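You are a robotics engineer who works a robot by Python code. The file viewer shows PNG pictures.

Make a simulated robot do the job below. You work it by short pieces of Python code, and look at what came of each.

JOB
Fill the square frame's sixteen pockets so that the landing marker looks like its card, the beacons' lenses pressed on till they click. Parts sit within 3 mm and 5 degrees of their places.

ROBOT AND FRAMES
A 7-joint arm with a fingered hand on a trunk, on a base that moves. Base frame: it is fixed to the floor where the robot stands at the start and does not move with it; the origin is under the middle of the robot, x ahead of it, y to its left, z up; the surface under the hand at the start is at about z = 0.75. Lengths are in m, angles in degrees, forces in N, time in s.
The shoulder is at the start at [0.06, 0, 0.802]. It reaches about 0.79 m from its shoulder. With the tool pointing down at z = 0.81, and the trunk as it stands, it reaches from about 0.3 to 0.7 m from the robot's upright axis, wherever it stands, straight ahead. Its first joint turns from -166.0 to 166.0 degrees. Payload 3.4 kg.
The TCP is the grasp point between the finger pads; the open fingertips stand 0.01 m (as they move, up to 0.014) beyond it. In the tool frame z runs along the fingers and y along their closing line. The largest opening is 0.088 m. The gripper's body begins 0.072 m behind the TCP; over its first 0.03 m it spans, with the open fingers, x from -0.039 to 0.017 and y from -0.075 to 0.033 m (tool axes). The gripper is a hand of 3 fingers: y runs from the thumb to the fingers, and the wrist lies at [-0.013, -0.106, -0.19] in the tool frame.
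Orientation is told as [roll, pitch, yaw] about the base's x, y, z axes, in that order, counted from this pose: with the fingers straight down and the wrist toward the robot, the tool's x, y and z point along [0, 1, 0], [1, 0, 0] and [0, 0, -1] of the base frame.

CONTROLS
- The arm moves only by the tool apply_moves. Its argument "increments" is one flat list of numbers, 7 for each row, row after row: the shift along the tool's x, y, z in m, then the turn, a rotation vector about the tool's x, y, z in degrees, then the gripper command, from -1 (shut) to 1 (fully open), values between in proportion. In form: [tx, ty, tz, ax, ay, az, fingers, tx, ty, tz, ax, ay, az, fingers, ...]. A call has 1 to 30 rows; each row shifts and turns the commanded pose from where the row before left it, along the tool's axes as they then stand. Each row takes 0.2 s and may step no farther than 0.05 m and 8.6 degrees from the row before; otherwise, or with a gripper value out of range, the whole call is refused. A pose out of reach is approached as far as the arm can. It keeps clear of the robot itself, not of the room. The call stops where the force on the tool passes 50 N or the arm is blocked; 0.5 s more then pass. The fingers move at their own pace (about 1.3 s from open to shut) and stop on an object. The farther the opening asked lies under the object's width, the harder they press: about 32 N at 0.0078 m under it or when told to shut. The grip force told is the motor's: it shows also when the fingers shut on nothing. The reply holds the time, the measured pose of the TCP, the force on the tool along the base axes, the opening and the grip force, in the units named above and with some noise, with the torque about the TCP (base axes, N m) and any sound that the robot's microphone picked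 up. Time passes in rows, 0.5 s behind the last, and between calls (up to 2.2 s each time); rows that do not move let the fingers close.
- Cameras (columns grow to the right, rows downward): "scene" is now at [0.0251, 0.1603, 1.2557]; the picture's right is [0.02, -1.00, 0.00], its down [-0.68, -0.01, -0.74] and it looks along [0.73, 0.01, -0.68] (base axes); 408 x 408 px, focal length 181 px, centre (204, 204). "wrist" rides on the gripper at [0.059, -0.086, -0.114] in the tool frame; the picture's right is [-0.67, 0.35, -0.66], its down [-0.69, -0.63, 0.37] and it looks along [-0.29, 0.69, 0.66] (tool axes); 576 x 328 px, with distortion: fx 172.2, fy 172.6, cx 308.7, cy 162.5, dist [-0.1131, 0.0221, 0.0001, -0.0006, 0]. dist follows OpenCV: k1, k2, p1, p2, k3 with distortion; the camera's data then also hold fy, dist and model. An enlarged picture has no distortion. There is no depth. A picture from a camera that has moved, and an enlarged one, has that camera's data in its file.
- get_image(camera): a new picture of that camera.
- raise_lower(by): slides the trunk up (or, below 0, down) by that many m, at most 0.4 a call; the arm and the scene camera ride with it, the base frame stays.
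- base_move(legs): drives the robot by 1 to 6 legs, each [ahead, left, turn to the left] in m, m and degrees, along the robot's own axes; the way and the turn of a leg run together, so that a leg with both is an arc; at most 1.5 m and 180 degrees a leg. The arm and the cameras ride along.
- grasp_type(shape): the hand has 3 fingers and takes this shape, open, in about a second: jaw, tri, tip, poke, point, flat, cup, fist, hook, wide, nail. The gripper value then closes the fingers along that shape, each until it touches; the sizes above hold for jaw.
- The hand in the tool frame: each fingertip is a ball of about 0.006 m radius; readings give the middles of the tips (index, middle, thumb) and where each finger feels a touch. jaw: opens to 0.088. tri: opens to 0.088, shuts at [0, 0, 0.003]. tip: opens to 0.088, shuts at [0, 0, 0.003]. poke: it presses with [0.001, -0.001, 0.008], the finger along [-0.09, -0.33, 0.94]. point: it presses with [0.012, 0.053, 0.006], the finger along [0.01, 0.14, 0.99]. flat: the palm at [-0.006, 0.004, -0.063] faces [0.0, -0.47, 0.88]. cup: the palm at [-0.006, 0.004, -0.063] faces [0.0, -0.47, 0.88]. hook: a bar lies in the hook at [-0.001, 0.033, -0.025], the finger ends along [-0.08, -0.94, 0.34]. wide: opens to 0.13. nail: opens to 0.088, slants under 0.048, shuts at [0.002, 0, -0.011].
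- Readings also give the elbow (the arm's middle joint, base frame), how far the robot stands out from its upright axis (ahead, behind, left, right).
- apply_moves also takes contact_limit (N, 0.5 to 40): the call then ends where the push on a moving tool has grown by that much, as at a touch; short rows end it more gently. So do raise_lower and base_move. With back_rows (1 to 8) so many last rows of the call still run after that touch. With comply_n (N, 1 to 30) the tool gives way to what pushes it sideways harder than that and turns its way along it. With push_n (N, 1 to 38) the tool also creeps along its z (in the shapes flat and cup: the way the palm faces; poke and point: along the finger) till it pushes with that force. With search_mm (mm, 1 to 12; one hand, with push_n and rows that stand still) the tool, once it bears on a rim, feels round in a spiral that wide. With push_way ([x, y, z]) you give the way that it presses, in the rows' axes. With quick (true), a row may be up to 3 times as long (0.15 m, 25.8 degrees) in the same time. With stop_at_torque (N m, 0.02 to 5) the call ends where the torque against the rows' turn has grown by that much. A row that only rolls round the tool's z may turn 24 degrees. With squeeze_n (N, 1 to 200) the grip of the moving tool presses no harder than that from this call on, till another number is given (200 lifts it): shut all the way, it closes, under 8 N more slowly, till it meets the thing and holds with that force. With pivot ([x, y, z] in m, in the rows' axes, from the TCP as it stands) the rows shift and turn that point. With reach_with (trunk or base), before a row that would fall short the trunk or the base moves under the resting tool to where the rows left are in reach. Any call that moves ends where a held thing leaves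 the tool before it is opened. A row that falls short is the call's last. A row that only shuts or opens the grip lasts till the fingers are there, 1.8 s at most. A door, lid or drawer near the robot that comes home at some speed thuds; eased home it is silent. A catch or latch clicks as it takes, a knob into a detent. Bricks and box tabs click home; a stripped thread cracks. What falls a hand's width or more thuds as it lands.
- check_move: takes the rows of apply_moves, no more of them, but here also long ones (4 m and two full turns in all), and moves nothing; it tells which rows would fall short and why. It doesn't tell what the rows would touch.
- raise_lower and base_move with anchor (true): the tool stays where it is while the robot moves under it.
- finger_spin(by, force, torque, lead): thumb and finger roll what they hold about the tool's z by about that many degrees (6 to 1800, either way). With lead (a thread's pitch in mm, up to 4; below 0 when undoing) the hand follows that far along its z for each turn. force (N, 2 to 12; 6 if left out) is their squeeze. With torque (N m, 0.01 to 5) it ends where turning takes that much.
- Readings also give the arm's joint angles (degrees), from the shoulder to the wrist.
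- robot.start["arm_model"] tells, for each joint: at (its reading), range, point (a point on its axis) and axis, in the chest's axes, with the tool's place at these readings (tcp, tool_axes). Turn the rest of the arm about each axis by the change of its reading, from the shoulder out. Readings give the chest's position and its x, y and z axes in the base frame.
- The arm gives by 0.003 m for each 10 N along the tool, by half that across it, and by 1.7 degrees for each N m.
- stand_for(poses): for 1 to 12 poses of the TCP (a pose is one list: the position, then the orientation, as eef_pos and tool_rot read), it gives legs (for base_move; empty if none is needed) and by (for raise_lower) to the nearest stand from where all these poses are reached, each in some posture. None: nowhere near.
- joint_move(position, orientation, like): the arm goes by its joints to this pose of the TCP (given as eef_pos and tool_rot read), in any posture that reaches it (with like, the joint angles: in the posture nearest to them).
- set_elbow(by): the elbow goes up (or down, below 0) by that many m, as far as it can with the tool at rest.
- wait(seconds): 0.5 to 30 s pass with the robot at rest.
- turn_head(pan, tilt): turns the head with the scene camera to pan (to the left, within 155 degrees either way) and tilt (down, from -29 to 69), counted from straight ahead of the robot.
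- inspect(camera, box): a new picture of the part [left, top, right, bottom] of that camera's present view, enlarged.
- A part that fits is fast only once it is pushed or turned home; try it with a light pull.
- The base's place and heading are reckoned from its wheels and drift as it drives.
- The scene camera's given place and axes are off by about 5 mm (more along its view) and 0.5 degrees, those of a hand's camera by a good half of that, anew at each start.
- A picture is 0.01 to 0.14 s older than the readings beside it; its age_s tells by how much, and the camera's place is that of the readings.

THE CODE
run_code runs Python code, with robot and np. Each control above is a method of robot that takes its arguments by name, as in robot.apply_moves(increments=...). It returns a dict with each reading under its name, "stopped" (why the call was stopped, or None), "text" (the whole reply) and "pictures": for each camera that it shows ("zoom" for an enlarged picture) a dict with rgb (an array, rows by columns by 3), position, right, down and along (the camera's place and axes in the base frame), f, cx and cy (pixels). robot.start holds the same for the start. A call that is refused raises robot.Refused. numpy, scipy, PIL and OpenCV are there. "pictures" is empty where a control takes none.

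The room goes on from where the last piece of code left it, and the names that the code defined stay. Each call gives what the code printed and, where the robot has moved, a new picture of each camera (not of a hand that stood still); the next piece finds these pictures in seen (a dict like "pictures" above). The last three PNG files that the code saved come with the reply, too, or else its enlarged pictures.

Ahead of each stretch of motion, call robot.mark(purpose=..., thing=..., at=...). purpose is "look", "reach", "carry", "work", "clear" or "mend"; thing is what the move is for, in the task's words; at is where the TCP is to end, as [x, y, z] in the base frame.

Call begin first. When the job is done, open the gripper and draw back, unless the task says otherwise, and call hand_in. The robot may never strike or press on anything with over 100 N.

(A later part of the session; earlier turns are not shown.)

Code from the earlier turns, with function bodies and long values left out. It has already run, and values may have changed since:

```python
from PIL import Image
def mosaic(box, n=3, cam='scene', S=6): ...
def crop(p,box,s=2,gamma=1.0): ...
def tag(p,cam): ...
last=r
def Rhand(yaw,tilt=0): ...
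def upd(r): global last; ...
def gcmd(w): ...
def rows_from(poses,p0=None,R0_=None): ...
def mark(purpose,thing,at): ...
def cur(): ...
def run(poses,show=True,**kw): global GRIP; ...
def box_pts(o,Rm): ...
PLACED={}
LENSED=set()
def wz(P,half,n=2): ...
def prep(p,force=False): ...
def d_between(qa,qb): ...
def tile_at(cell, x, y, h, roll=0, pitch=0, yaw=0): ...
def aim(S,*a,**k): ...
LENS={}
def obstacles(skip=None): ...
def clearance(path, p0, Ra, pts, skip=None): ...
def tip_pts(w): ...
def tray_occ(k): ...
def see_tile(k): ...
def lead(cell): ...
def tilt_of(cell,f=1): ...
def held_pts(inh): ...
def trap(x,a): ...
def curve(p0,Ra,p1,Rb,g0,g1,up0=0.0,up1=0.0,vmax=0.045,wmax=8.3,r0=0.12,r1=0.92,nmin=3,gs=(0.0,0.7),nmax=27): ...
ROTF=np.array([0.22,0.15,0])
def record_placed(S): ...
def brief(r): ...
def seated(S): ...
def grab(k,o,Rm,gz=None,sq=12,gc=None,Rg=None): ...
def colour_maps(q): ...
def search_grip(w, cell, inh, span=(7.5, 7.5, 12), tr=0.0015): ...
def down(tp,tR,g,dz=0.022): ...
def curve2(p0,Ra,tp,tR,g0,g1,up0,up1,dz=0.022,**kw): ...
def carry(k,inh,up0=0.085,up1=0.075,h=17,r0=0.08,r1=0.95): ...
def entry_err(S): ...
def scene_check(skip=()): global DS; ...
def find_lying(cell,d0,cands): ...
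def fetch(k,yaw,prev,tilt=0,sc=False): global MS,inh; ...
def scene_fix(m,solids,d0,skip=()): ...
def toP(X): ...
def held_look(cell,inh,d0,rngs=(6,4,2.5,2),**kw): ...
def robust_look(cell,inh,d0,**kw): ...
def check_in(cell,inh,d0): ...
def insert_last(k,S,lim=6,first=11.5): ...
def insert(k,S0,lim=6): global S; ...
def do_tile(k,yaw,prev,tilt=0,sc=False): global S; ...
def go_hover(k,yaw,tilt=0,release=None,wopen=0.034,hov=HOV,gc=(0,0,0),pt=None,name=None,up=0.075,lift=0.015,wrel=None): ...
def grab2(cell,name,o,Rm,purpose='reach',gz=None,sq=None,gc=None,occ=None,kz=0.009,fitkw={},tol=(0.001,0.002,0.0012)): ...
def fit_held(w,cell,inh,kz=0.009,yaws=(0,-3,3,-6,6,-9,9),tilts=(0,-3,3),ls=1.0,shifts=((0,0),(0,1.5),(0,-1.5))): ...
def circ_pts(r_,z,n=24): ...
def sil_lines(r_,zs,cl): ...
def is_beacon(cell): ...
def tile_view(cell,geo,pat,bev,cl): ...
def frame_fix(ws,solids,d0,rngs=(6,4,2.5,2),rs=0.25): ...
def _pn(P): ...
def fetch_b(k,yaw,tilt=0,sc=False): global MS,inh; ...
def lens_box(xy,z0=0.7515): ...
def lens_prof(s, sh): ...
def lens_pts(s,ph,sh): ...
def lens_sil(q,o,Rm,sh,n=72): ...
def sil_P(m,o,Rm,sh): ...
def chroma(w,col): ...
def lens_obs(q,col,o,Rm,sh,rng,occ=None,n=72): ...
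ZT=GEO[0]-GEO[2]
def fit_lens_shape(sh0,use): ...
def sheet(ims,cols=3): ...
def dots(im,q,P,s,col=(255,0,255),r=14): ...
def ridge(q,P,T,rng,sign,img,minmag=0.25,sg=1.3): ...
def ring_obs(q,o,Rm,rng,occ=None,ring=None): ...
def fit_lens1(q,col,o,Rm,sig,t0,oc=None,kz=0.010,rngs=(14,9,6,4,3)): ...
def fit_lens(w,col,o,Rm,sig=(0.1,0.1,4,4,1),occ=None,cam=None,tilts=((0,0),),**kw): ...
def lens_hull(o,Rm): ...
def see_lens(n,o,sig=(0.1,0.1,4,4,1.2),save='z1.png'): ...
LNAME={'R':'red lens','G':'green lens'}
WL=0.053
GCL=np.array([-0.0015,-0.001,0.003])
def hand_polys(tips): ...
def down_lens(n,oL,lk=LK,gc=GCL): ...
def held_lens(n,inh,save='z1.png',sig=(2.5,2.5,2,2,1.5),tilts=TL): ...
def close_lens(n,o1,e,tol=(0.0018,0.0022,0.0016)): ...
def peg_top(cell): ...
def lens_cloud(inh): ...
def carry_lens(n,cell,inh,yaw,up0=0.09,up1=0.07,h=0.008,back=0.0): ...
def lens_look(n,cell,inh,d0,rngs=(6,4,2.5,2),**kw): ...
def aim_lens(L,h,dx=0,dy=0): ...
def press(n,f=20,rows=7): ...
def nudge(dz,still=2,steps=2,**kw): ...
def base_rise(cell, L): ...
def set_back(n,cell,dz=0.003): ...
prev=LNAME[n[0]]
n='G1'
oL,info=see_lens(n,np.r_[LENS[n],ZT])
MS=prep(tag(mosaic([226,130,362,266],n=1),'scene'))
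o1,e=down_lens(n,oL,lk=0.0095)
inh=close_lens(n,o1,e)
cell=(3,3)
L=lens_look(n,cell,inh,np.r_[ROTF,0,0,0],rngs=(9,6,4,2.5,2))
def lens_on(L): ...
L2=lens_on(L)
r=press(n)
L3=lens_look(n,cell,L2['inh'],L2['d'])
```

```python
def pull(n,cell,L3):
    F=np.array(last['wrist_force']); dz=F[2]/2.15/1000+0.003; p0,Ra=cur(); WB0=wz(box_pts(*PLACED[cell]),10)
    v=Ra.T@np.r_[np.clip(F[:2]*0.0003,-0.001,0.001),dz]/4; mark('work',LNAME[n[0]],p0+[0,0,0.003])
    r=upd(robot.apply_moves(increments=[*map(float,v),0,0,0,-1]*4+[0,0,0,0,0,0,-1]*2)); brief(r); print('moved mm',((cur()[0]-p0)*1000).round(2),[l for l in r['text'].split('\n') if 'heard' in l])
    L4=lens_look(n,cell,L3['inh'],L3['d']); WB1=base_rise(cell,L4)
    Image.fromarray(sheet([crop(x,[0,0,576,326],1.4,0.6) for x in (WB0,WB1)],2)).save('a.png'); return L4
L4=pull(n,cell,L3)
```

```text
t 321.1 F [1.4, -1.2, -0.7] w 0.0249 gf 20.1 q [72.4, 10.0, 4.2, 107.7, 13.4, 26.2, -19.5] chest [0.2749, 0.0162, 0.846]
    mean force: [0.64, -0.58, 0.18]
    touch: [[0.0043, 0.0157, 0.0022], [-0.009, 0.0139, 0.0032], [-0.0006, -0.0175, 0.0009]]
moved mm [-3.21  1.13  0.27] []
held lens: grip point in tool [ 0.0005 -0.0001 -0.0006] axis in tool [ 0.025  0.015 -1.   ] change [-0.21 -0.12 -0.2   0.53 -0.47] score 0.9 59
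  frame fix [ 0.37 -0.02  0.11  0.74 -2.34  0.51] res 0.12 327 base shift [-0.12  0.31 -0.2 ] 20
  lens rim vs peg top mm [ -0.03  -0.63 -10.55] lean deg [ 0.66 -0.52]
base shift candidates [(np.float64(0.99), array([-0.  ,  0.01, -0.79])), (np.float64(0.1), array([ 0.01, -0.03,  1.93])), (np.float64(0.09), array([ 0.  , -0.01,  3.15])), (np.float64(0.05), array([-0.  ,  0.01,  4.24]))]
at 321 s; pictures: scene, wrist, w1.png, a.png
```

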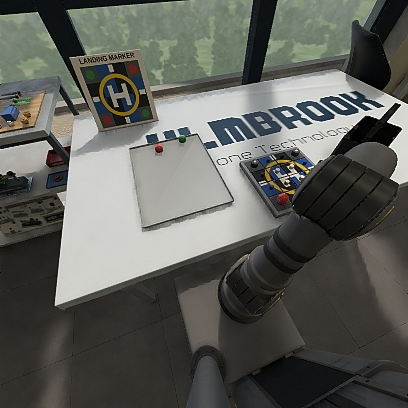

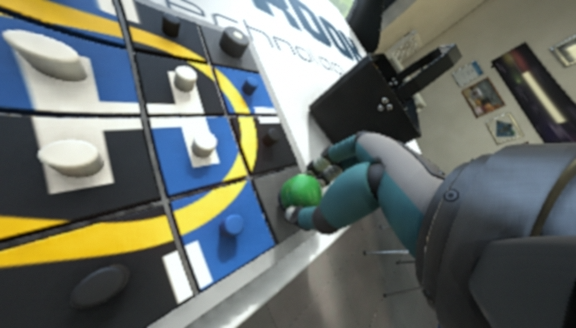

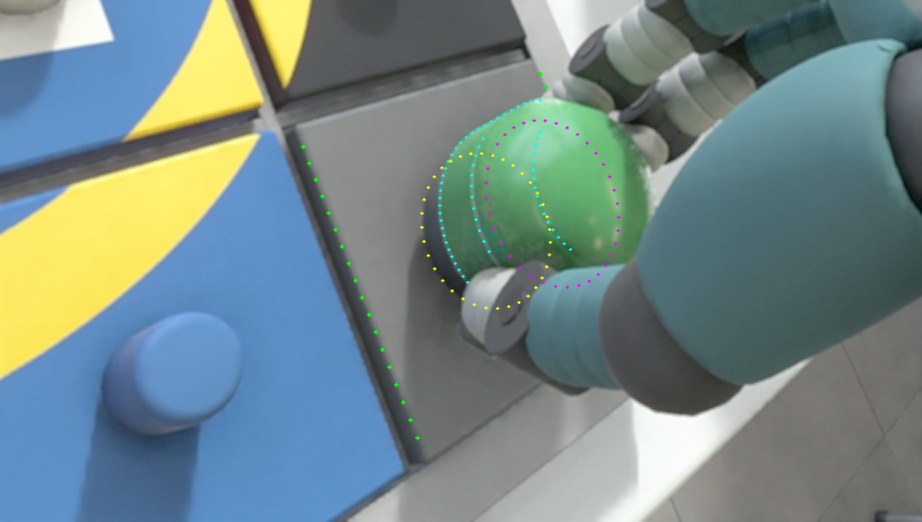

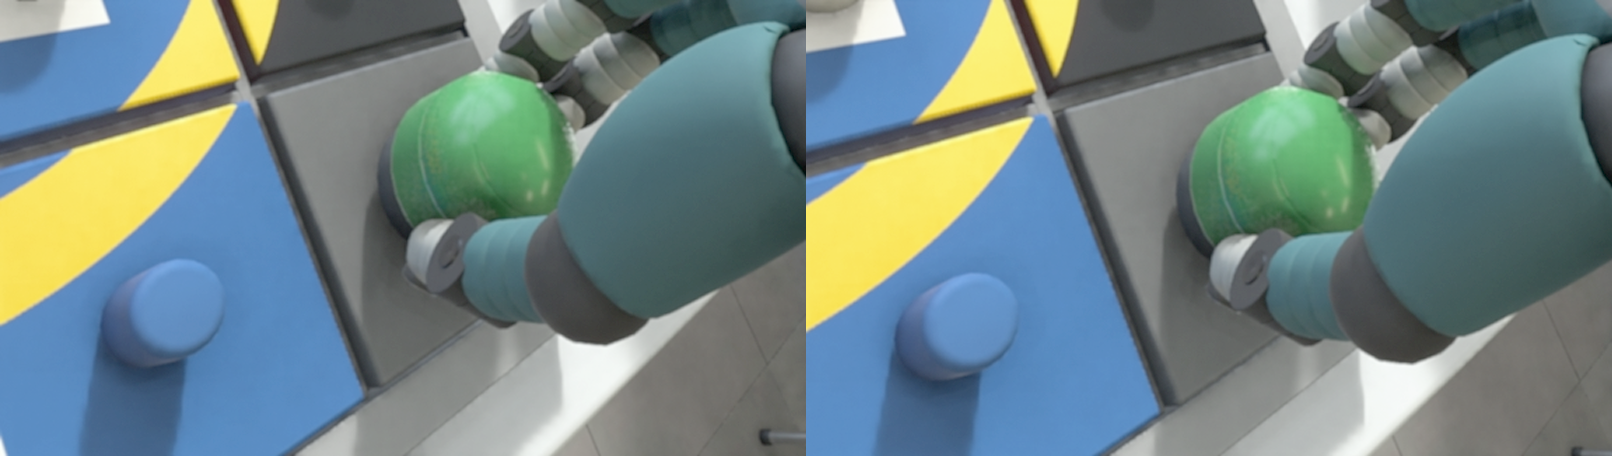

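```python
WB0=wz(box_pts(*PLACED[cell]),10)
r=nudge(0.003,still=2,steps=2)
L4=lens_look(n,cell,L4['inh'],L4['d']); WB1=base_rise(cell,L4)
Image.fromarray(sheet([crop(x,[0,0,576,326],1.4,0.6) for x in (WB0,WB1)],2)).save('a.png')
```

```text
t 321.9 F [-0.2, -0.6, -1.4] w 0.0252 gf 20.5 q [72.2, 9.9, 4.1, 107.5, 13.0, 26.5, -19.1] chest [0.2749, 0.0162, 0.8461]
    mean force: [0.53, -1.08, -1.33]
    touch: [[0.0033, 0.0158, 0.0022], [-0.0088, 0.0141, 0.0028], [-0.0001, -0.0177, 0.0016]]
moved mm [1.6  0.28 2.02] [0.6733, -0.2889, 0.7947]
held lens: grip point in tool [ 0.0008 -0.0005 -0.0012] axis in tool [ 0.06   0.01  -0.998] change [-1.76  1.   -0.11  0.48  0.69] score 0.93 63
  frame fix [ 0.36 -0.02  0.16 -0.64 -2.01  0.  ] res 0.12 342 base shift [ 0.01 -0.03  0.05] 19
  lens rim vs peg top mm [-0.15  0.46 -8.56] lean deg [1.68 1.28]
base shift candidates [(np.float64(0.93), array([-0.02,  0.04,  0.2 ])), (np.float64(0.93), array([-0.03,  0.08,  0.29])), (np.float64(0.09), array([ 0.01, -0.03,  3.71])), (np.float64(0.1), array([-0.01,  0.02,  4.05]))]
at 322 s; pictures: scene, wrist, w1.png, a.png
```

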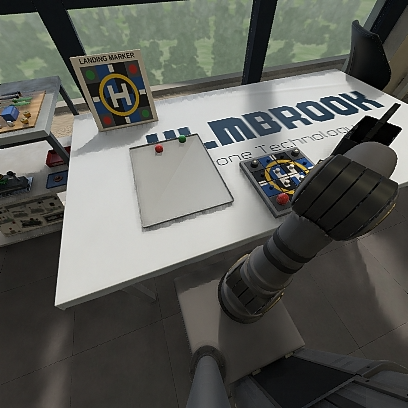

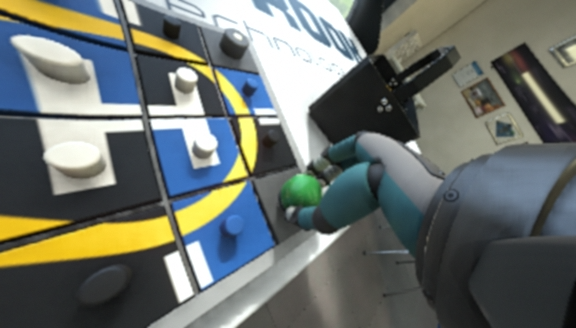

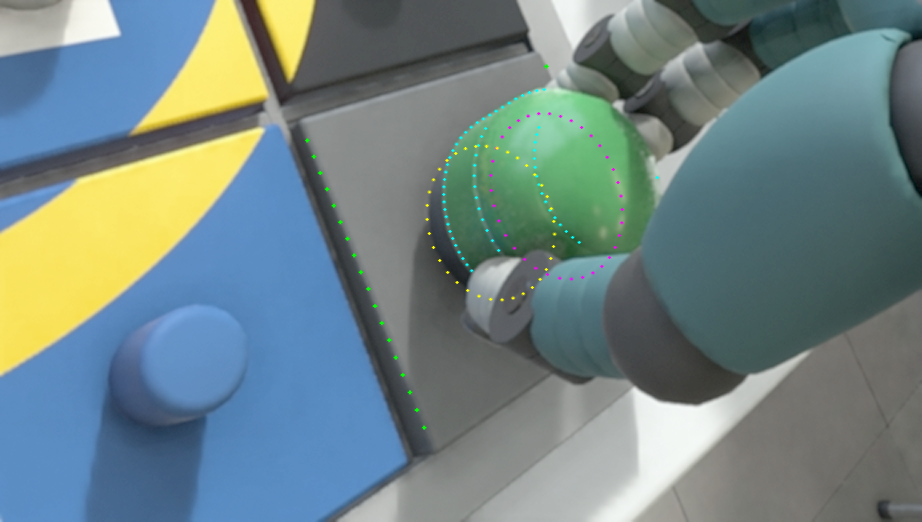

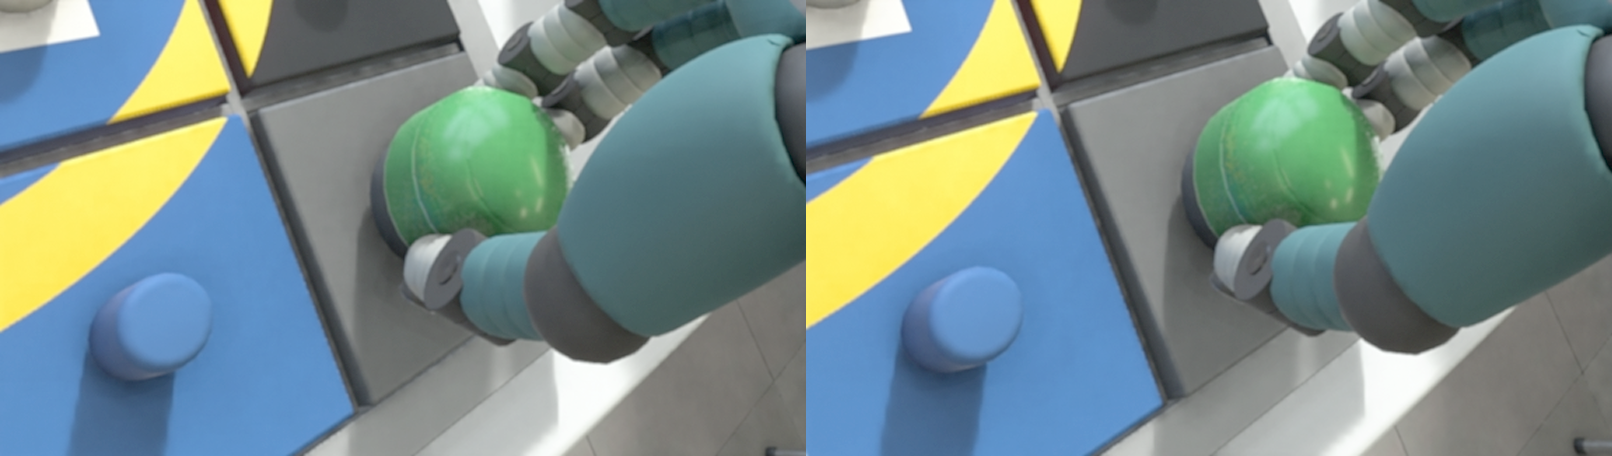

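```python
def set_back(n,cell,dz=0.003):
    p0,Ra=cur(); F=np.array(last.get('mean force',last['wrist_force'])); sh=np.r_[np.clip(F[:2]*0.0004,-0.001,0.001),-dz]
    mark('work',LNAME[n[0]],p0+sh); r=run([(p0+sh*0.6,Ra,-1.0),(p0+sh,Ra,-1.0)]); LENSED.add(cell); return r
r=set_back(n,cell,0.0028)
prev=LNAME[n[0]]; n='R1'
r=go_hover(n,29,3.5,release=prev,gc=GCL*[1,1,0],wopen=WL,pt=np.r_[LENS[n],ZT+0.045],name=LNAME[n[0]],up=0.08,lift=0.031,wrel=WL); assert not r['stopped']
oL,info=see_lens(n,np.r_[LENS[n],ZT])
MS=prep(tag(mosaic([226,130,362,266],n=1),'scene')); Image.fromarray(crop(MS,[0,0,816,620],1.5,0.7)).save('z2.png')
```

```text
t 322.5 F [0.1, -2.0, -0.3] w 0.0252 gf 19.6 q [72.3, 10.0, 4.1, 107.6, 13.3, 26.3, -19.4] chest [0.2749, 0.0162, 0.8461]
    touch: [[0.0046, 0.0158, 0.0019], [-0.0084, 0.0139, 0.0036], [0.0, -0.0181, 0.0001]]
    at [ 0.6734 -0.2894  0.7926] miss mm [-1.09 -0.15  2.58] deg [ 0.04  0.1  -0.1 ]
rows 26 clearance (np.float64(0.0062), (3, 3), 3) every row is in reach
t 330.2 F [-0.3, -0.5, 1.0] w 0.0528 gf 0.1 q [3.8, 56.8, 31.6, 40.5, -33.4, 47.5, 10.9] chest [0.2739, 0.0177, 0.8467]
    at [0.9048 0.3663 0.7958] miss mm [-1.36  0.2  -0.75] deg [-0.25 -0.02 -0.01]
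lens [0.906  0.3624 0.7525] change [-0.01 -0.05  0.06 -1.88  1.  ] score 0.89 109 grip point in tool [-0.0039 -0.0027  0.0332]
at 330 s; pictures: scene, wrist, z1.png, z2.png
```

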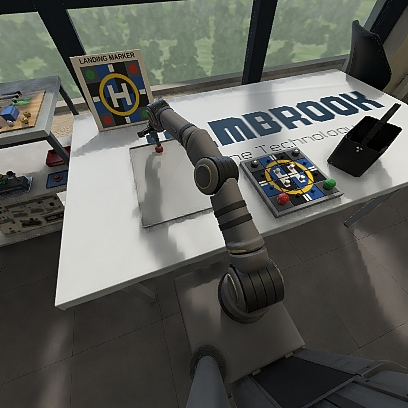

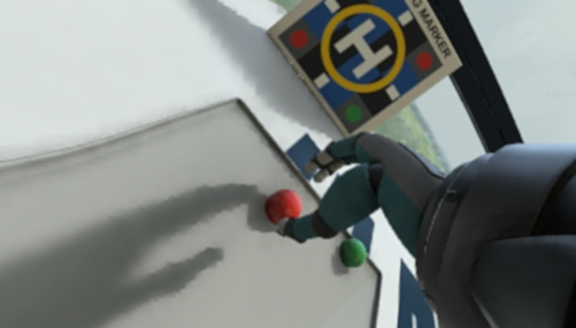

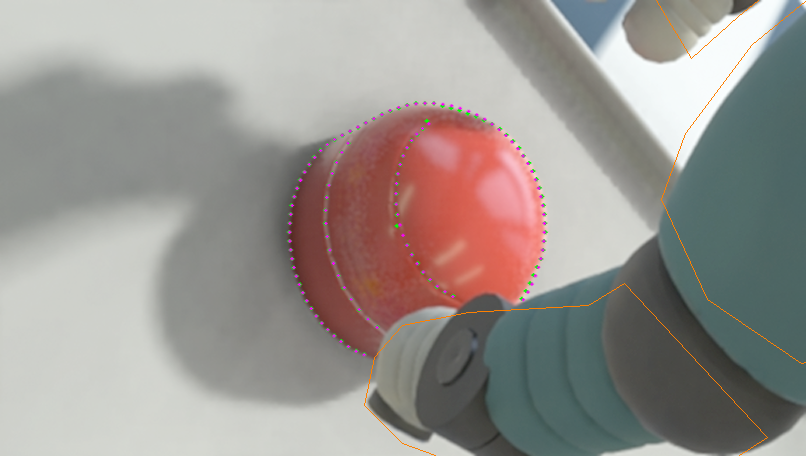

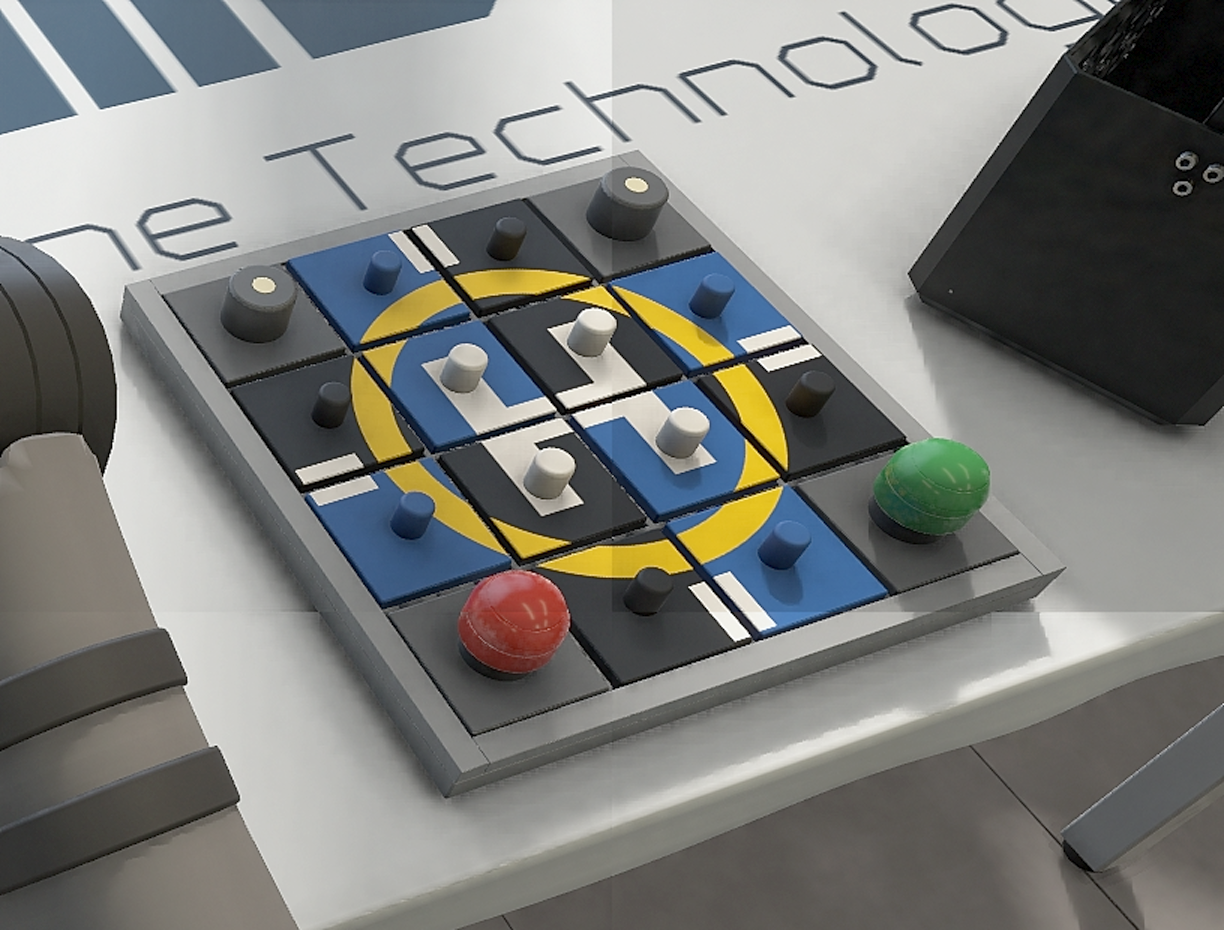

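```python
WG2a=wz(lens_box(LENS['G2']),12,3)
o1,e=down_lens(n,oL,lk=0.0105); assert np.abs(e).max()<0.005
WG2b=wz(lens_box(LENS['G2']),12,3)
inh=close_lens(n,o1,e); assert last['gripper_force']>5 and 0.022<last['width']<0.034
cell=(0,3)
r=carry_lens(n,cell,inh,-25,up0=0.085,up1=0.07,h=0.009,back=0.004); assert not r['stopped']
L=lens_look(n,cell,inh,np.r_[ROTF,0,0,0],rngs=(9,6,4,2.5,2))
Image.fromarray(sheet([crop(x,[0,0,576,326],1.4,0.6) for x in (WG2a,WG2b)],2)).save('a.png')
```

```text
t 331.5 F [-0.1, -0.1, 0.1] w 0.0528 gf 0.0 q [4.8, 57.4, 30.5, 45.0, -33.7, 42.6, 12.1] chest [0.274, 0.0177, 0.8467]
    at [0.9067 0.3641 0.7658] miss mm [ 0.67 -0.03 -0.68] deg [ 0.01  0.03 -0.06]
lens [0.9058 0.3631 0.7525] change [-0.02 -0.06 -0.25  0.71 -0.  ] score 0.76 112 grip point in tool [-0.0004 -0.0015  0.0032]
off by mm [ 1.08 -0.42 -0.31] [[0.0047, 0.0323, 0.003], [-0.0096, 0.0331, 0.0027], [-0.0003, -0.0342, 0.0022]]
t 333.1 F [-1.0, -0.3, 0.9] w 0.0296 gf 19.6 q [4.8, 57.4, 30.5, 45.0, -33.6, 42.6, 12.1] chest [0.2739, 0.0177, 0.8467]
    mean force: [0.19, 0.11, 0.17]
    touch: [[0.0048, 0.0157, 0.0042], [-0.0085, 0.0145, 0.0036], [0.0003, -0.0184, 0.0014]]
    at [0.9067 0.3639 0.7661] miss mm [-0.   -0.18  0.3 ] deg [ 0.02  0.   -0.  ]
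held lens: grip point in tool [-0.0002 -0.0007  0.0026] axis in tool [ 0.011  0.107 -0.994] change [-2.04  2.    0.5   0.4   0.88] score 0.89 66
[[0.0063, 0.019, 0.0023], [-0.0096, 0.0186, 0.0033], [-0.0001, -0.0204, 0.0016]]
rows 23 clearance (np.float64(0.0086), (0, 3), 20) every row is in reach hand [  0.6  -6.1 -25.1]
t 338.2 F [0.0, 0.9, 0.3] w 0.026 gf 20.0 q [64.1, 30.2, 20.3, 79.8, -12.9, 28.8, 4.2] chest [0.274, 0.0166, 0.8453]
    touch: [[0.005, 0.0155, 0.0042], [-0.0083, 0.0154, 0.0051], [0.0007, -0.0169, 0.0019]]
    at [ 0.8553 -0.2245  0.8105] miss mm [ 0.9  -2.56 -3.14] deg [0.17 0.07 0.3 ]
held lens: grip point in tool [ 0.0007 -0.0002  0.0028] axis in tool [ 0.016  0.162 -0.987] change [ 1.08  3.03  0.85  0.59 -0.07] score 0.89 64
  frame fix [ 0.3  -0.15  0.12 -0.04 -0.27  0.88] res 0.11 322 base shift [-0.04  0.01 -0.01] 23
  lens rim vs peg top mm [ 1.72 -1.26  6.37] lean deg [ 2.95 -1.55]
at 338 s; pictures: scene, wrist, z1.png, w1.png, a.png
```

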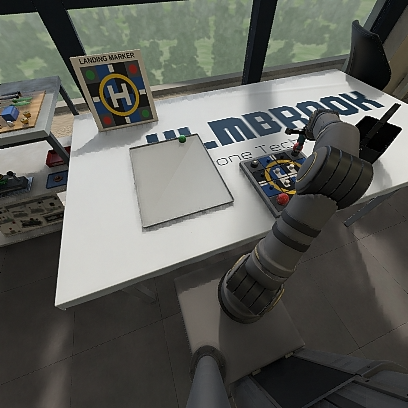

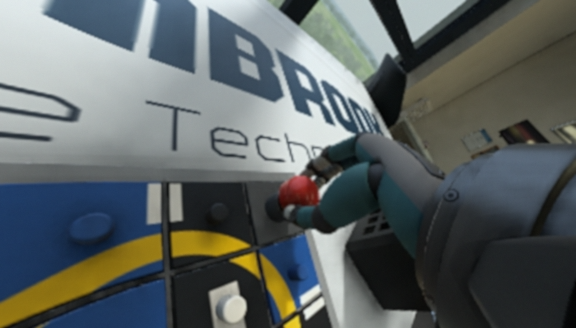

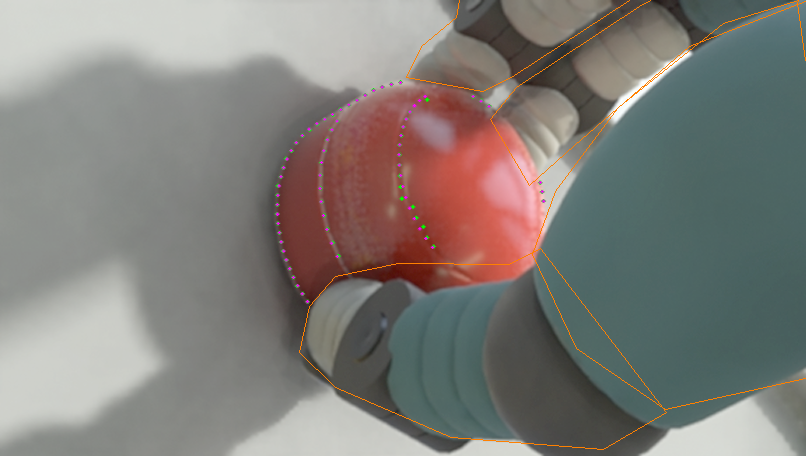

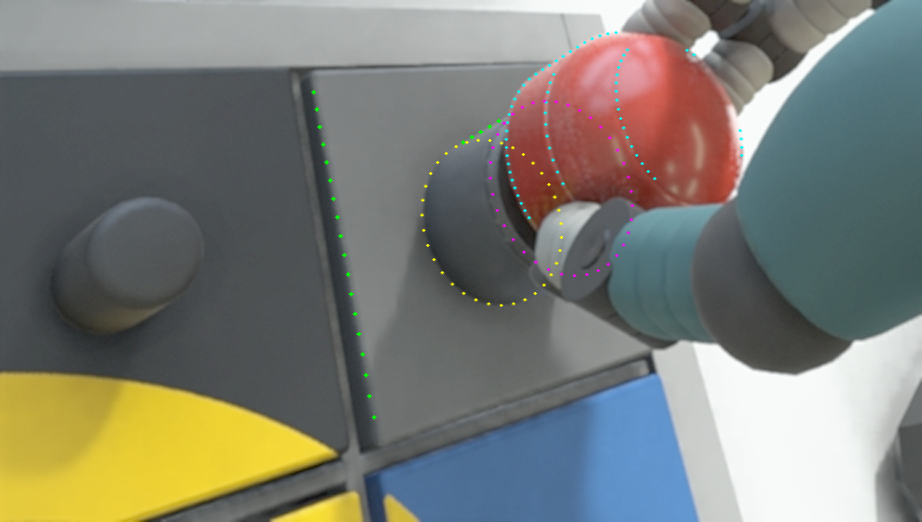

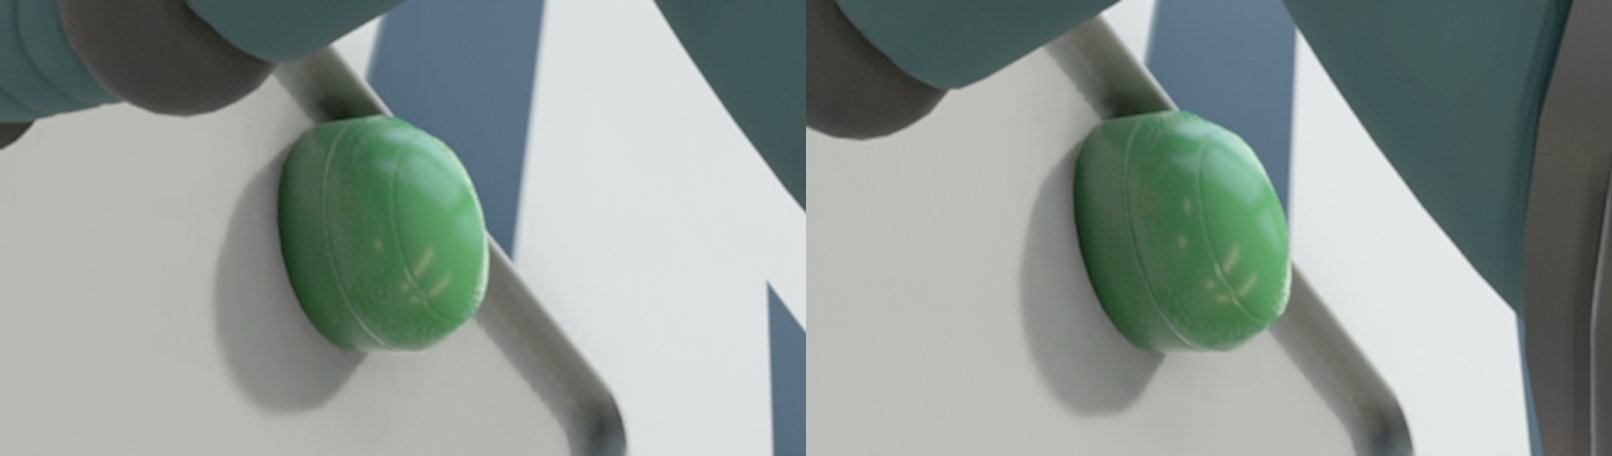

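```python
L2=lens_on(L)
assert L2['e'][2]<-3.5 and np.abs(L2['e'][:2]).max()<2.2 and np.abs(L2['lean']).max()<4
r=press(n)
L3=lens_look(n,cell,L2['inh'],L2['d'])
```

```text
t 339.9 F [0.4, -0.8, 0.3] w 0.0258 gf 20.2 q [63.8, 28.3, 19.0, 86.5, -13.6, 20.6, 5.6] chest [0.2739, 0.0165, 0.8453]
    touch: [[0.0051, 0.016, 0.0046], [-0.0081, 0.0154, 0.0038], [0.0013, -0.0168, 0.0028]]
    at [ 0.8527 -0.2223  0.7973] miss mm [-0.19  0.67  1.47] deg [-0.01  0.01  0.02]
held lens: grip point in tool [-0.0003  0.0014  0.0058] axis in tool [ 0.01   0.182 -0.983] change [ 0.8   0.93  1.41 -1.78 -2.7 ] score 0.8 67
  frame fix [ 0.26 -0.17  0.11 -0.18  0.61 -0.15] res 0.17 329 base shift [-0.24  0.15 -0.14] 34
  lens rim vs peg top mm [  1.11  -0.4  -10.36] lean deg [ 0.93 -0.75]
t: 341.5
eef_pos: [0.8523, -0.2216, 0.7946]
tool_rot: [0.6, -10.0, -24.8]
wrist_force: [1.4, -1.0, 19.9]
mean force: [-0.36, -1.13, 13.96]
torque: [0.02, 0.05, -0.05]
width: 0.0276
gripper_force: 20.2
fingertips: [[0.0053, 0.02, 0.0031], [-0.009, 0.0187, 0.0034], [-0.0002, -0.0196, 0.0021]]
touch: [[0.0052, 0.0166, 0.0035], [-0.0076, 0.0159, 0.0034], [0.0007, -0.0171, 0.0023]]
joint angles: [63.6, 28.7, 18.6, 87.1, -13.7, 18.9, 5.8]
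heard: snap
moved mm [ 1.08  1.16 -3.53] None
held lens: grip point in tool [-0.0004  0.0018  0.0039] axis in tool [-0.001  0.201 -0.98 ] change [ 1.06  0.73  0.05 -0.15  1.9 ] score 0.85 66
  frame fix [ 0.18 -0.04 -0.01 -0.51 -0.58 -0.22] res 0.18 324 base shift [ 0.07  0.45 -0.1 ] 34
  lens rim vs peg top mm [  1.18  -1.08 -12.1 ] lean deg [ 1.06 -1.51]
at 342 s; pictures: scene, wrist, w1.png
```

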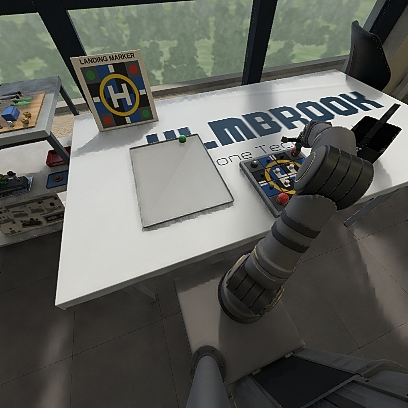

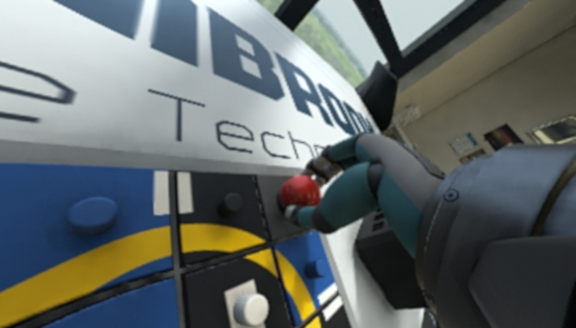

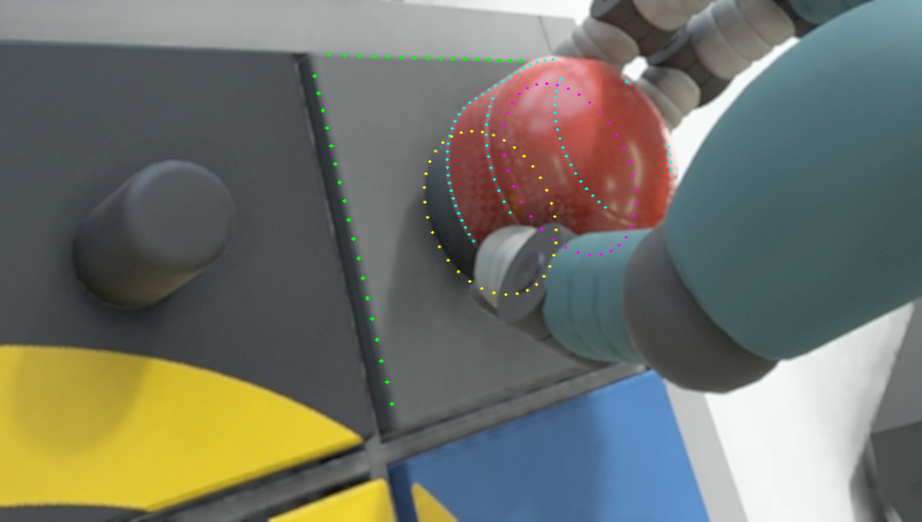

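```python
def pull(n,cell,L3,extra=0.0047):
    F=np.array(last['wrist_force']); dz=F[2]/2.15/1000+extra; p0,Ra=cur(); WB0=wz(box_pts(*PLACED[cell]),10)
    v=Ra.T@np.r_[np.clip(F[:2]*0.0002,-0.0006,0.0006),dz]/4; mark('work',LNAME[n[0]],p0+[0,0,0.003])
    r=upd(robot.apply_moves(increments=[*map(float,v),0,0,0,-1]*4+[0,0,0,0,0,0,-1]*3)); brief(r); print('moved mm',((cur()[0]-p0)*1000).round(2),[l for l in r['text'].split('\n') if 'heard' in l])
    L4=lens_look(n,cell,L3['inh'],L3['d']); WB1=base_rise(cell,L4)
    Image.fromarray(sheet([crop(x,[0,0,576,326],1.4,0.6) for x in (WB0,WB1)],2)).save('a.png'); return L4
L4=pull(n,cell,L3)
```

```text
t 343.0 F [-0.8, 0.5, -0.6] w 0.0266 gf 20.1 q [63.7, 28.3, 18.7, 86.5, -13.4, 20.2, 5.5] chest [0.2732, 0.0163, 0.8459]
    mean force: [-0.04, -0.04, -0.87]
    touch: [[0.0047, 0.0172, 0.0037], [-0.0082, 0.0162, 0.0035], [0.0008, -0.0168, 0.0022]]
moved mm [ 0.49 -0.53  3.21] []
held lens: grip point in tool [-0.0002  0.0013  0.005 ] axis in tool [-0.004  0.195 -0.981] change [-0.03 -0.42 -0.2   0.39 -1.13] score 0.82 70
  frame fix [ 0.25 -0.23  0.07 -1.39 -0.98 -0.18] res 0.16 326 base shift [ 0.97 -0.54  0.54] 35
  lens rim vs peg top mm [  0.16  -0.35 -10.52] lean deg [ 1.01 -1.66]
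base shift candidates [(np.float64(0.99), array([0.07, 0.02, 1.86])), (np.float64(0.99), array([0.04, 0.04, 1.91])), (np.float64(0.99), array([0.01, 0.06, 1.96])), (np.float64(0.99), array([-0.02,  0.08,  2.02]))]
at 343 s; pictures: scene, wrist, w1.png, a.png
```

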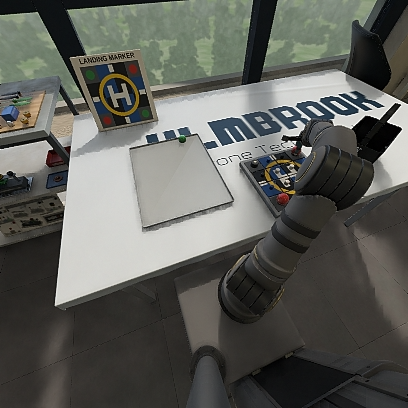

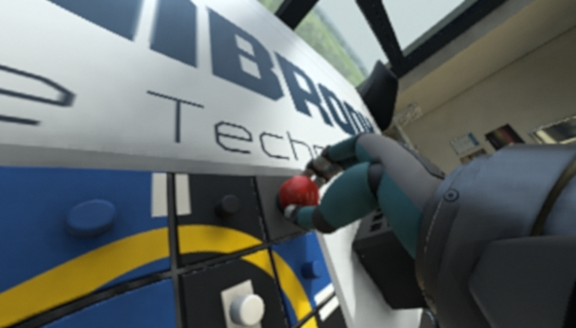

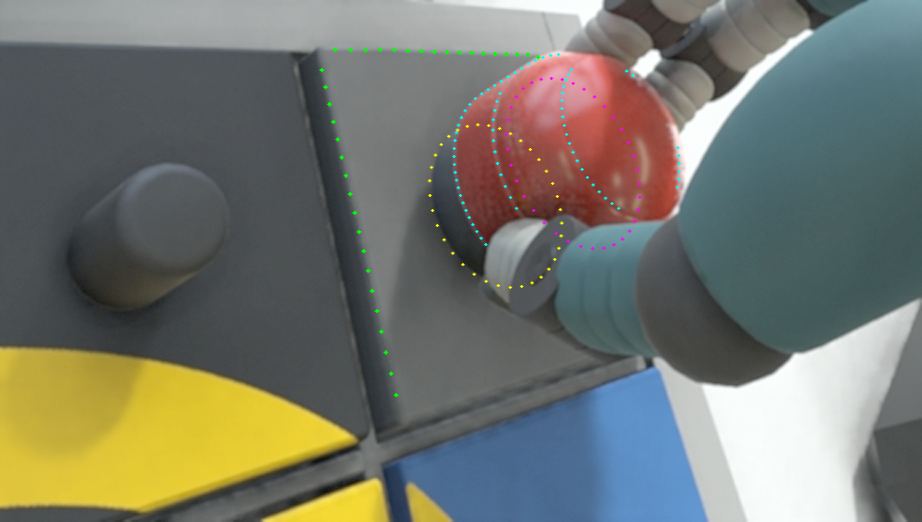

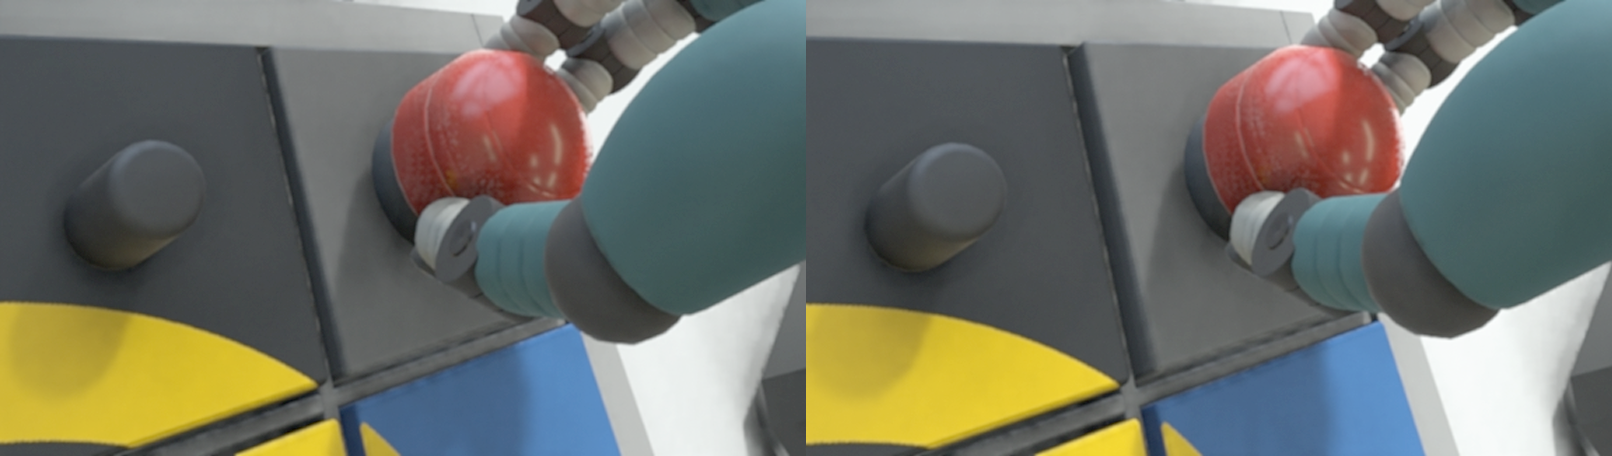

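```python
r=set_back(n,cell,0.0028)
prev=LNAME[n[0]]; n='G2'
r=go_hover(n,19.5,9.5,release=prev,gc=GCL*[1,1,0],wopen=WL,pt=np.r_[LENS[n],ZT+0.048],name=LNAME[n[0]],up=0.07,lift=0.031,wrel=WL); assert not r['stopped']
oL,info=see_lens(n,np.r_[LENS[n],ZT])
MS=prep(tag(mosaic([226,130,362,266],n=1),'scene')); Image.fromarray(crop(MS,[0,0,816,620],1.5,0.7)).save('z2.png')
```

```text
t 344.2 F [0.4, -2.0, 3.7] w 0.0266 gf 20.1 q [63.5, 28.3, 18.4, 87.0, -13.5, 19.5, 5.7] chest [0.273, 0.0164, 0.846]
    touch: [[0.0051, 0.0168, 0.004], [-0.008, 0.0154, 0.0035], [0.0014, -0.0171, 0.0022]]
    at [ 0.8526 -0.2217  0.7949] miss mm [-1.64 -0.1   0.77] deg [-0.15 -0.26 -0.13]
rows 20 clearance (np.float64(0.0087), (0, 3), 0) every row is in reach
t 351.1 F [1.4, 0.1, -0.6] w 0.0513 gf 0.1 q [9.9, 60.1, 23.6, 34.5, -25.4, 41.3, 7.1] chest [0.275, 0.016, 0.8462]
    at [0.9796 0.2705 0.7979] miss mm [ 1.8   4.3  -1.81] deg [ 0.1  -0.18 -0.23]
lens [0.9758 0.2643 0.7523] change [-0.07 -0.09 -1.63 -0.12  0.84] score 0.87 102 grip point in tool [-0.0046 -0.0116  0.0341]
at 351 s; pictures: scene, wrist, z1.png, z2.png
```

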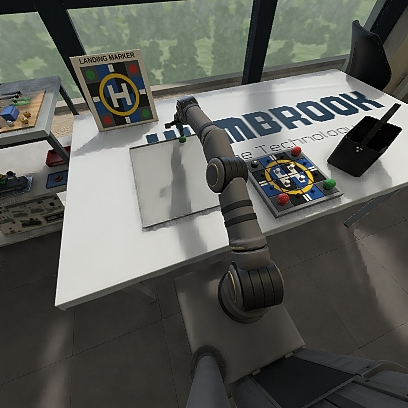

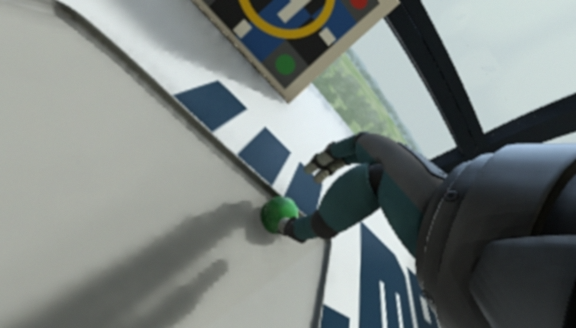

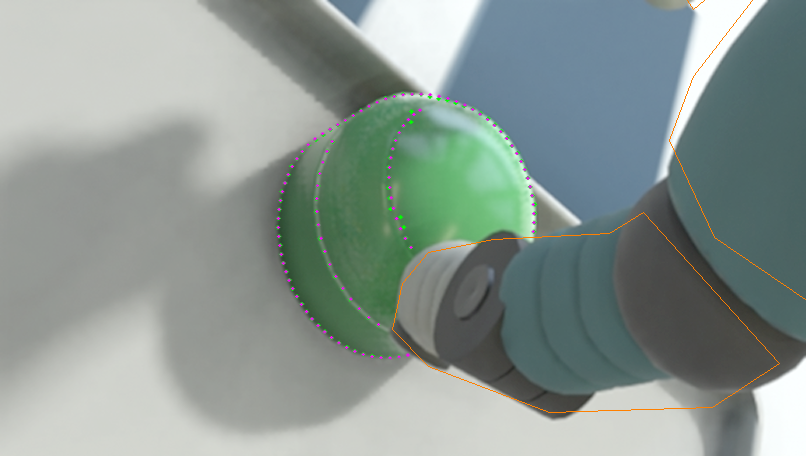

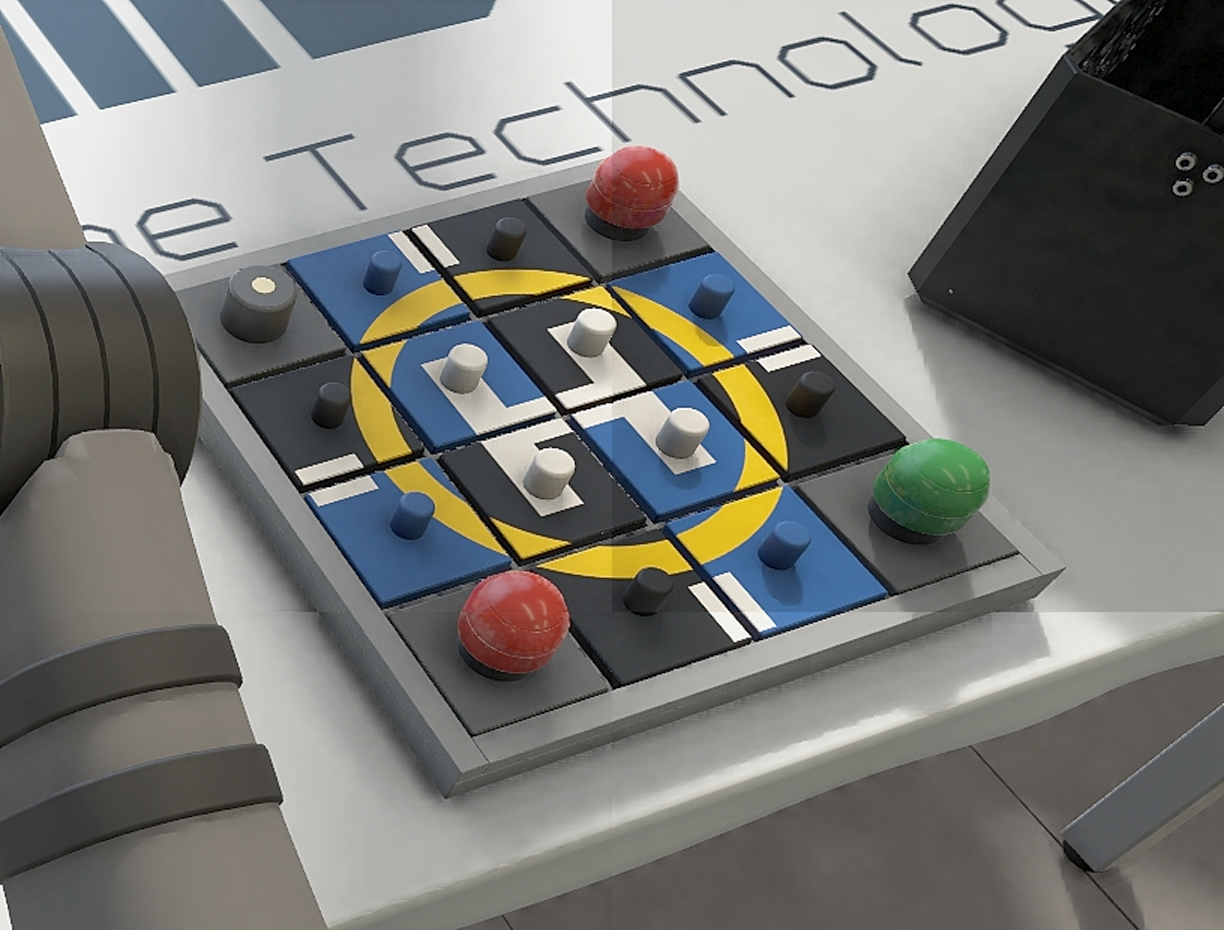

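```python
yaw=19.5; u=np.array([np.cos(np.radians(yaw)),np.sin(np.radians(yaw)),0]); c=np.r_[oL[:2],ZT+0.0005]
def rake_pose(s,h,tilt,w):
    Rg=Rhand(yaw,tilt); Fm=np.array([-0.0018,w/2+0.006,0.003]); return (c+u*s/1000+[0,0,h/1000]-Rg@Fm,Rg,gcmd(w+0.001))
wp=[(33,39,9.5,.052),(32,29,9,.052),(30,22.5,8.5,.052),(25,20,7.8,.052),(18,19.5,6.6,.050),(10,18.5,5.2,.048),(2,16.5,3.6,.046),(-6,14,2,.045),(-13,12,0.7,.045),(-17,11,0,.045),(-13.5,10.3,0,.045)]
path=[rake_pose(*a) for a in wp]
for a,(P,Q,g) in zip(wp,path):
    th=P+Q@[0,-a[3]/2-0.007,0.003]-c; print(a,'thumb s,h',(np.array([th@u,th[2]])*1000).round(1))
ck=robot.check_move(increments=rows_from(path))['text']; print(ck); assert 'every row is in reach' in ck
mark('reach',LNAME[n[0]],path[-1][0]); r=run(path,contact_limit=5)
oE=c+u*(-0.040); o1,info=see_lens(n,oE,sig=(0.1,0.1,5,5,1.5)); pt_,Rt_=cur(); e=Rt_.T@(o1+[0,0,0.0095]-pt_)-GCL; print('off by mm',(e*1000).round(2),last['fingertips'])
```

```text
(33, 39, 9.5, 0.052) thumb s,h [-31.1  28.3]
(32, 29, 9, 0.052) thumb s,h [-32.2  18.8]
(30, 22.5, 8.5, 0.052) thumb s,h [-34.3  12.9]
(25, 20, 7.8, 0.052) thumb s,h [-39.4  11.2]
(18, 19.5, 6.6, 0.05) thumb s,h [-44.6  12.3]
(10, 18.5, 5.2, 0.048) thumb s,h [-50.7  13. ]
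(2, 16.5, 3.6, 0.046) thumb s,h [-56.9  12.8]
(-6, 14, 2, 0.045) thumb s,h [-64.  12.]
(-13, 12, 0.7, 0.045) thumb s,h [-71.   11.3]
(-17, 11, 0, 0.045) thumb s,h [-75.  11.]
(-13.5, 10.3, 0, 0.045) thumb s,h [-71.5  10.3]
every row is in reach
fingertips at the last pose, as now bent (base frame): [[0.963, 0.266, 0.764], [0.968, 0.253, 0.765], [0.904, 0.239, 0.766]]
t 354.6 F [-0.1, 0.1, -0.7] w 0.0462 gf 0.0 q [15.4, 53.3, 27.4, 50.0, -27.3, 44.3, 9.2] chest [0.275, 0.016, 0.8458]
    at [0.9353 0.25   0.7665] miss mm [-0.27 -1.97  1.23] deg [0.16 0.28 0.29]
lens [0.9405 0.249  0.7527] change [-0.06 -0.1   2.38 -1.92  0.7 ] score 0.82 101 grip point in tool [-0.0027  0.0045  0.0038]
off by mm [-1.19  5.53  1.29] [[0.0051, 0.0287, 0.0032], [-0.0087, 0.0286, 0.0031], [-0.0001, -0.03, 0.0031]]
at 355 s; pictures: scene, wrist, z1.png
```

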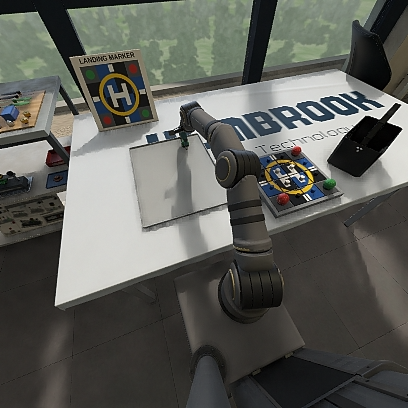

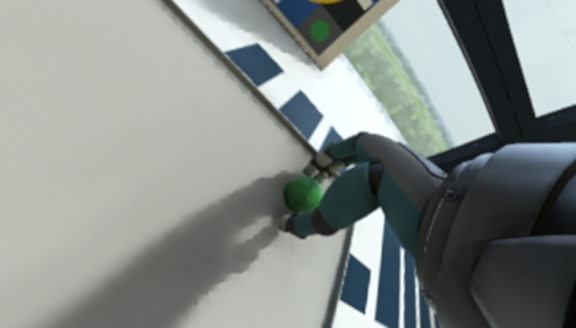

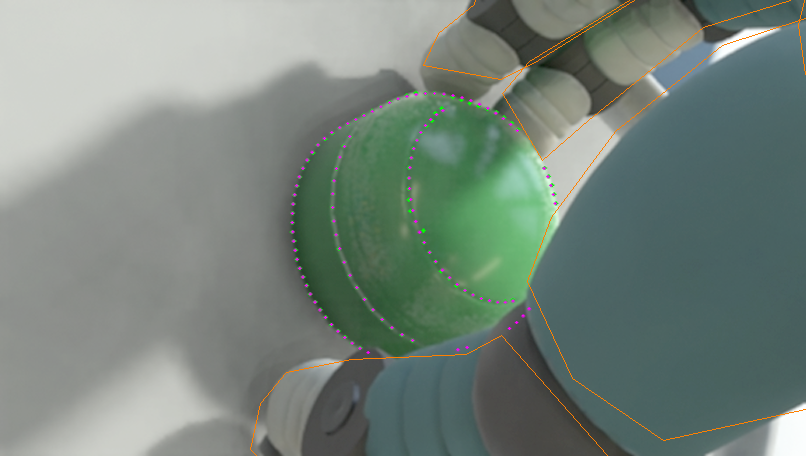

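```python
LENS[n]=o1[:2].copy()
inh=close_lens(n,o1,e*[1,1.15,1.2],tol=(0.0018,0.0022,0.001)); assert last['gripper_force']>5 and 0.022<last['width']<0.034
cell=(0,0)
r=carry_lens(n,cell,inh,-5,up0=0.085,up1=0.065,h=0.009,back=0.004); assert not r['stopped']
L=lens_look(n,cell,inh,np.r_[ROTF,0,0,0],rngs=(9,6,4,2.5,2))
```

```text
t 356.4 F [0.1, 1.0, -0.2] w 0.0253 gf 14.8 q [14.8, 54.7, 27.3, 47.8, -27.4, 45.0, 8.8] chest [0.275, 0.016, 0.8458]
    touch: [[0.004, 0.0152, 0.0021], [-0.0078, 0.0171, 0.0022], [-0.0001, -0.0168, 0.0001]]
    at [0.9394 0.2508 0.7664] miss mm [-0.08 -0.75  1.01] deg [-0.02  0.    0.  ]
held lens: grip point in tool [-0.0037  0.0002  0.0001] axis in tool [ 0.008 -0.01  -1.   ] change [-0.12 -0.41  0.36 -1.69  3.6 ] score 0.9 51
[[0.0058, 0.0176, 0.0038], [-0.0088, 0.0208, 0.0031], [0.0, -0.0204, 0.0018]]
rows 16 clearance (np.float64(0.008), (0, 0), 13) every row is in reach hand [ 0.5  0.6 -5. ]
t 360.2 F [0.0, 0.3, 0.1] w 0.0242 gf 13.9 q [56.9, 6.8, 24.6, 108.4, 4.2, 29.3, -10.5] chest [0.2746, 0.0156, 0.8458]
    touch: [[0.0032, 0.0131, 0.0028], [-0.0092, 0.016, 0.0021], [0.0005, -0.0164, 0.0014]]
    at [ 0.7875 -0.0366  0.8108] miss mm [ 1.39  0.83 -0.31] deg [ 0.12 -0.1   0.03]
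held lens: grip point in tool [-0.0037  0.0002  0.0001] axis in tool [ 0.008 -0.01  -1.   ] change [0. 0. 0. 0. 0.] score 0 0
  frame fix [ 0.16  0.08  0.15 -1.52 -0.13  0.19] res 0.09 388 base shift [0.49 0.16 0.35] 34
  lens rim vs peg top mm [-0.59  1.12  8.22] lean deg [-0.02 -0.28]
at 360 s; pictures: scene, wrist, z1.png, w1.png
```

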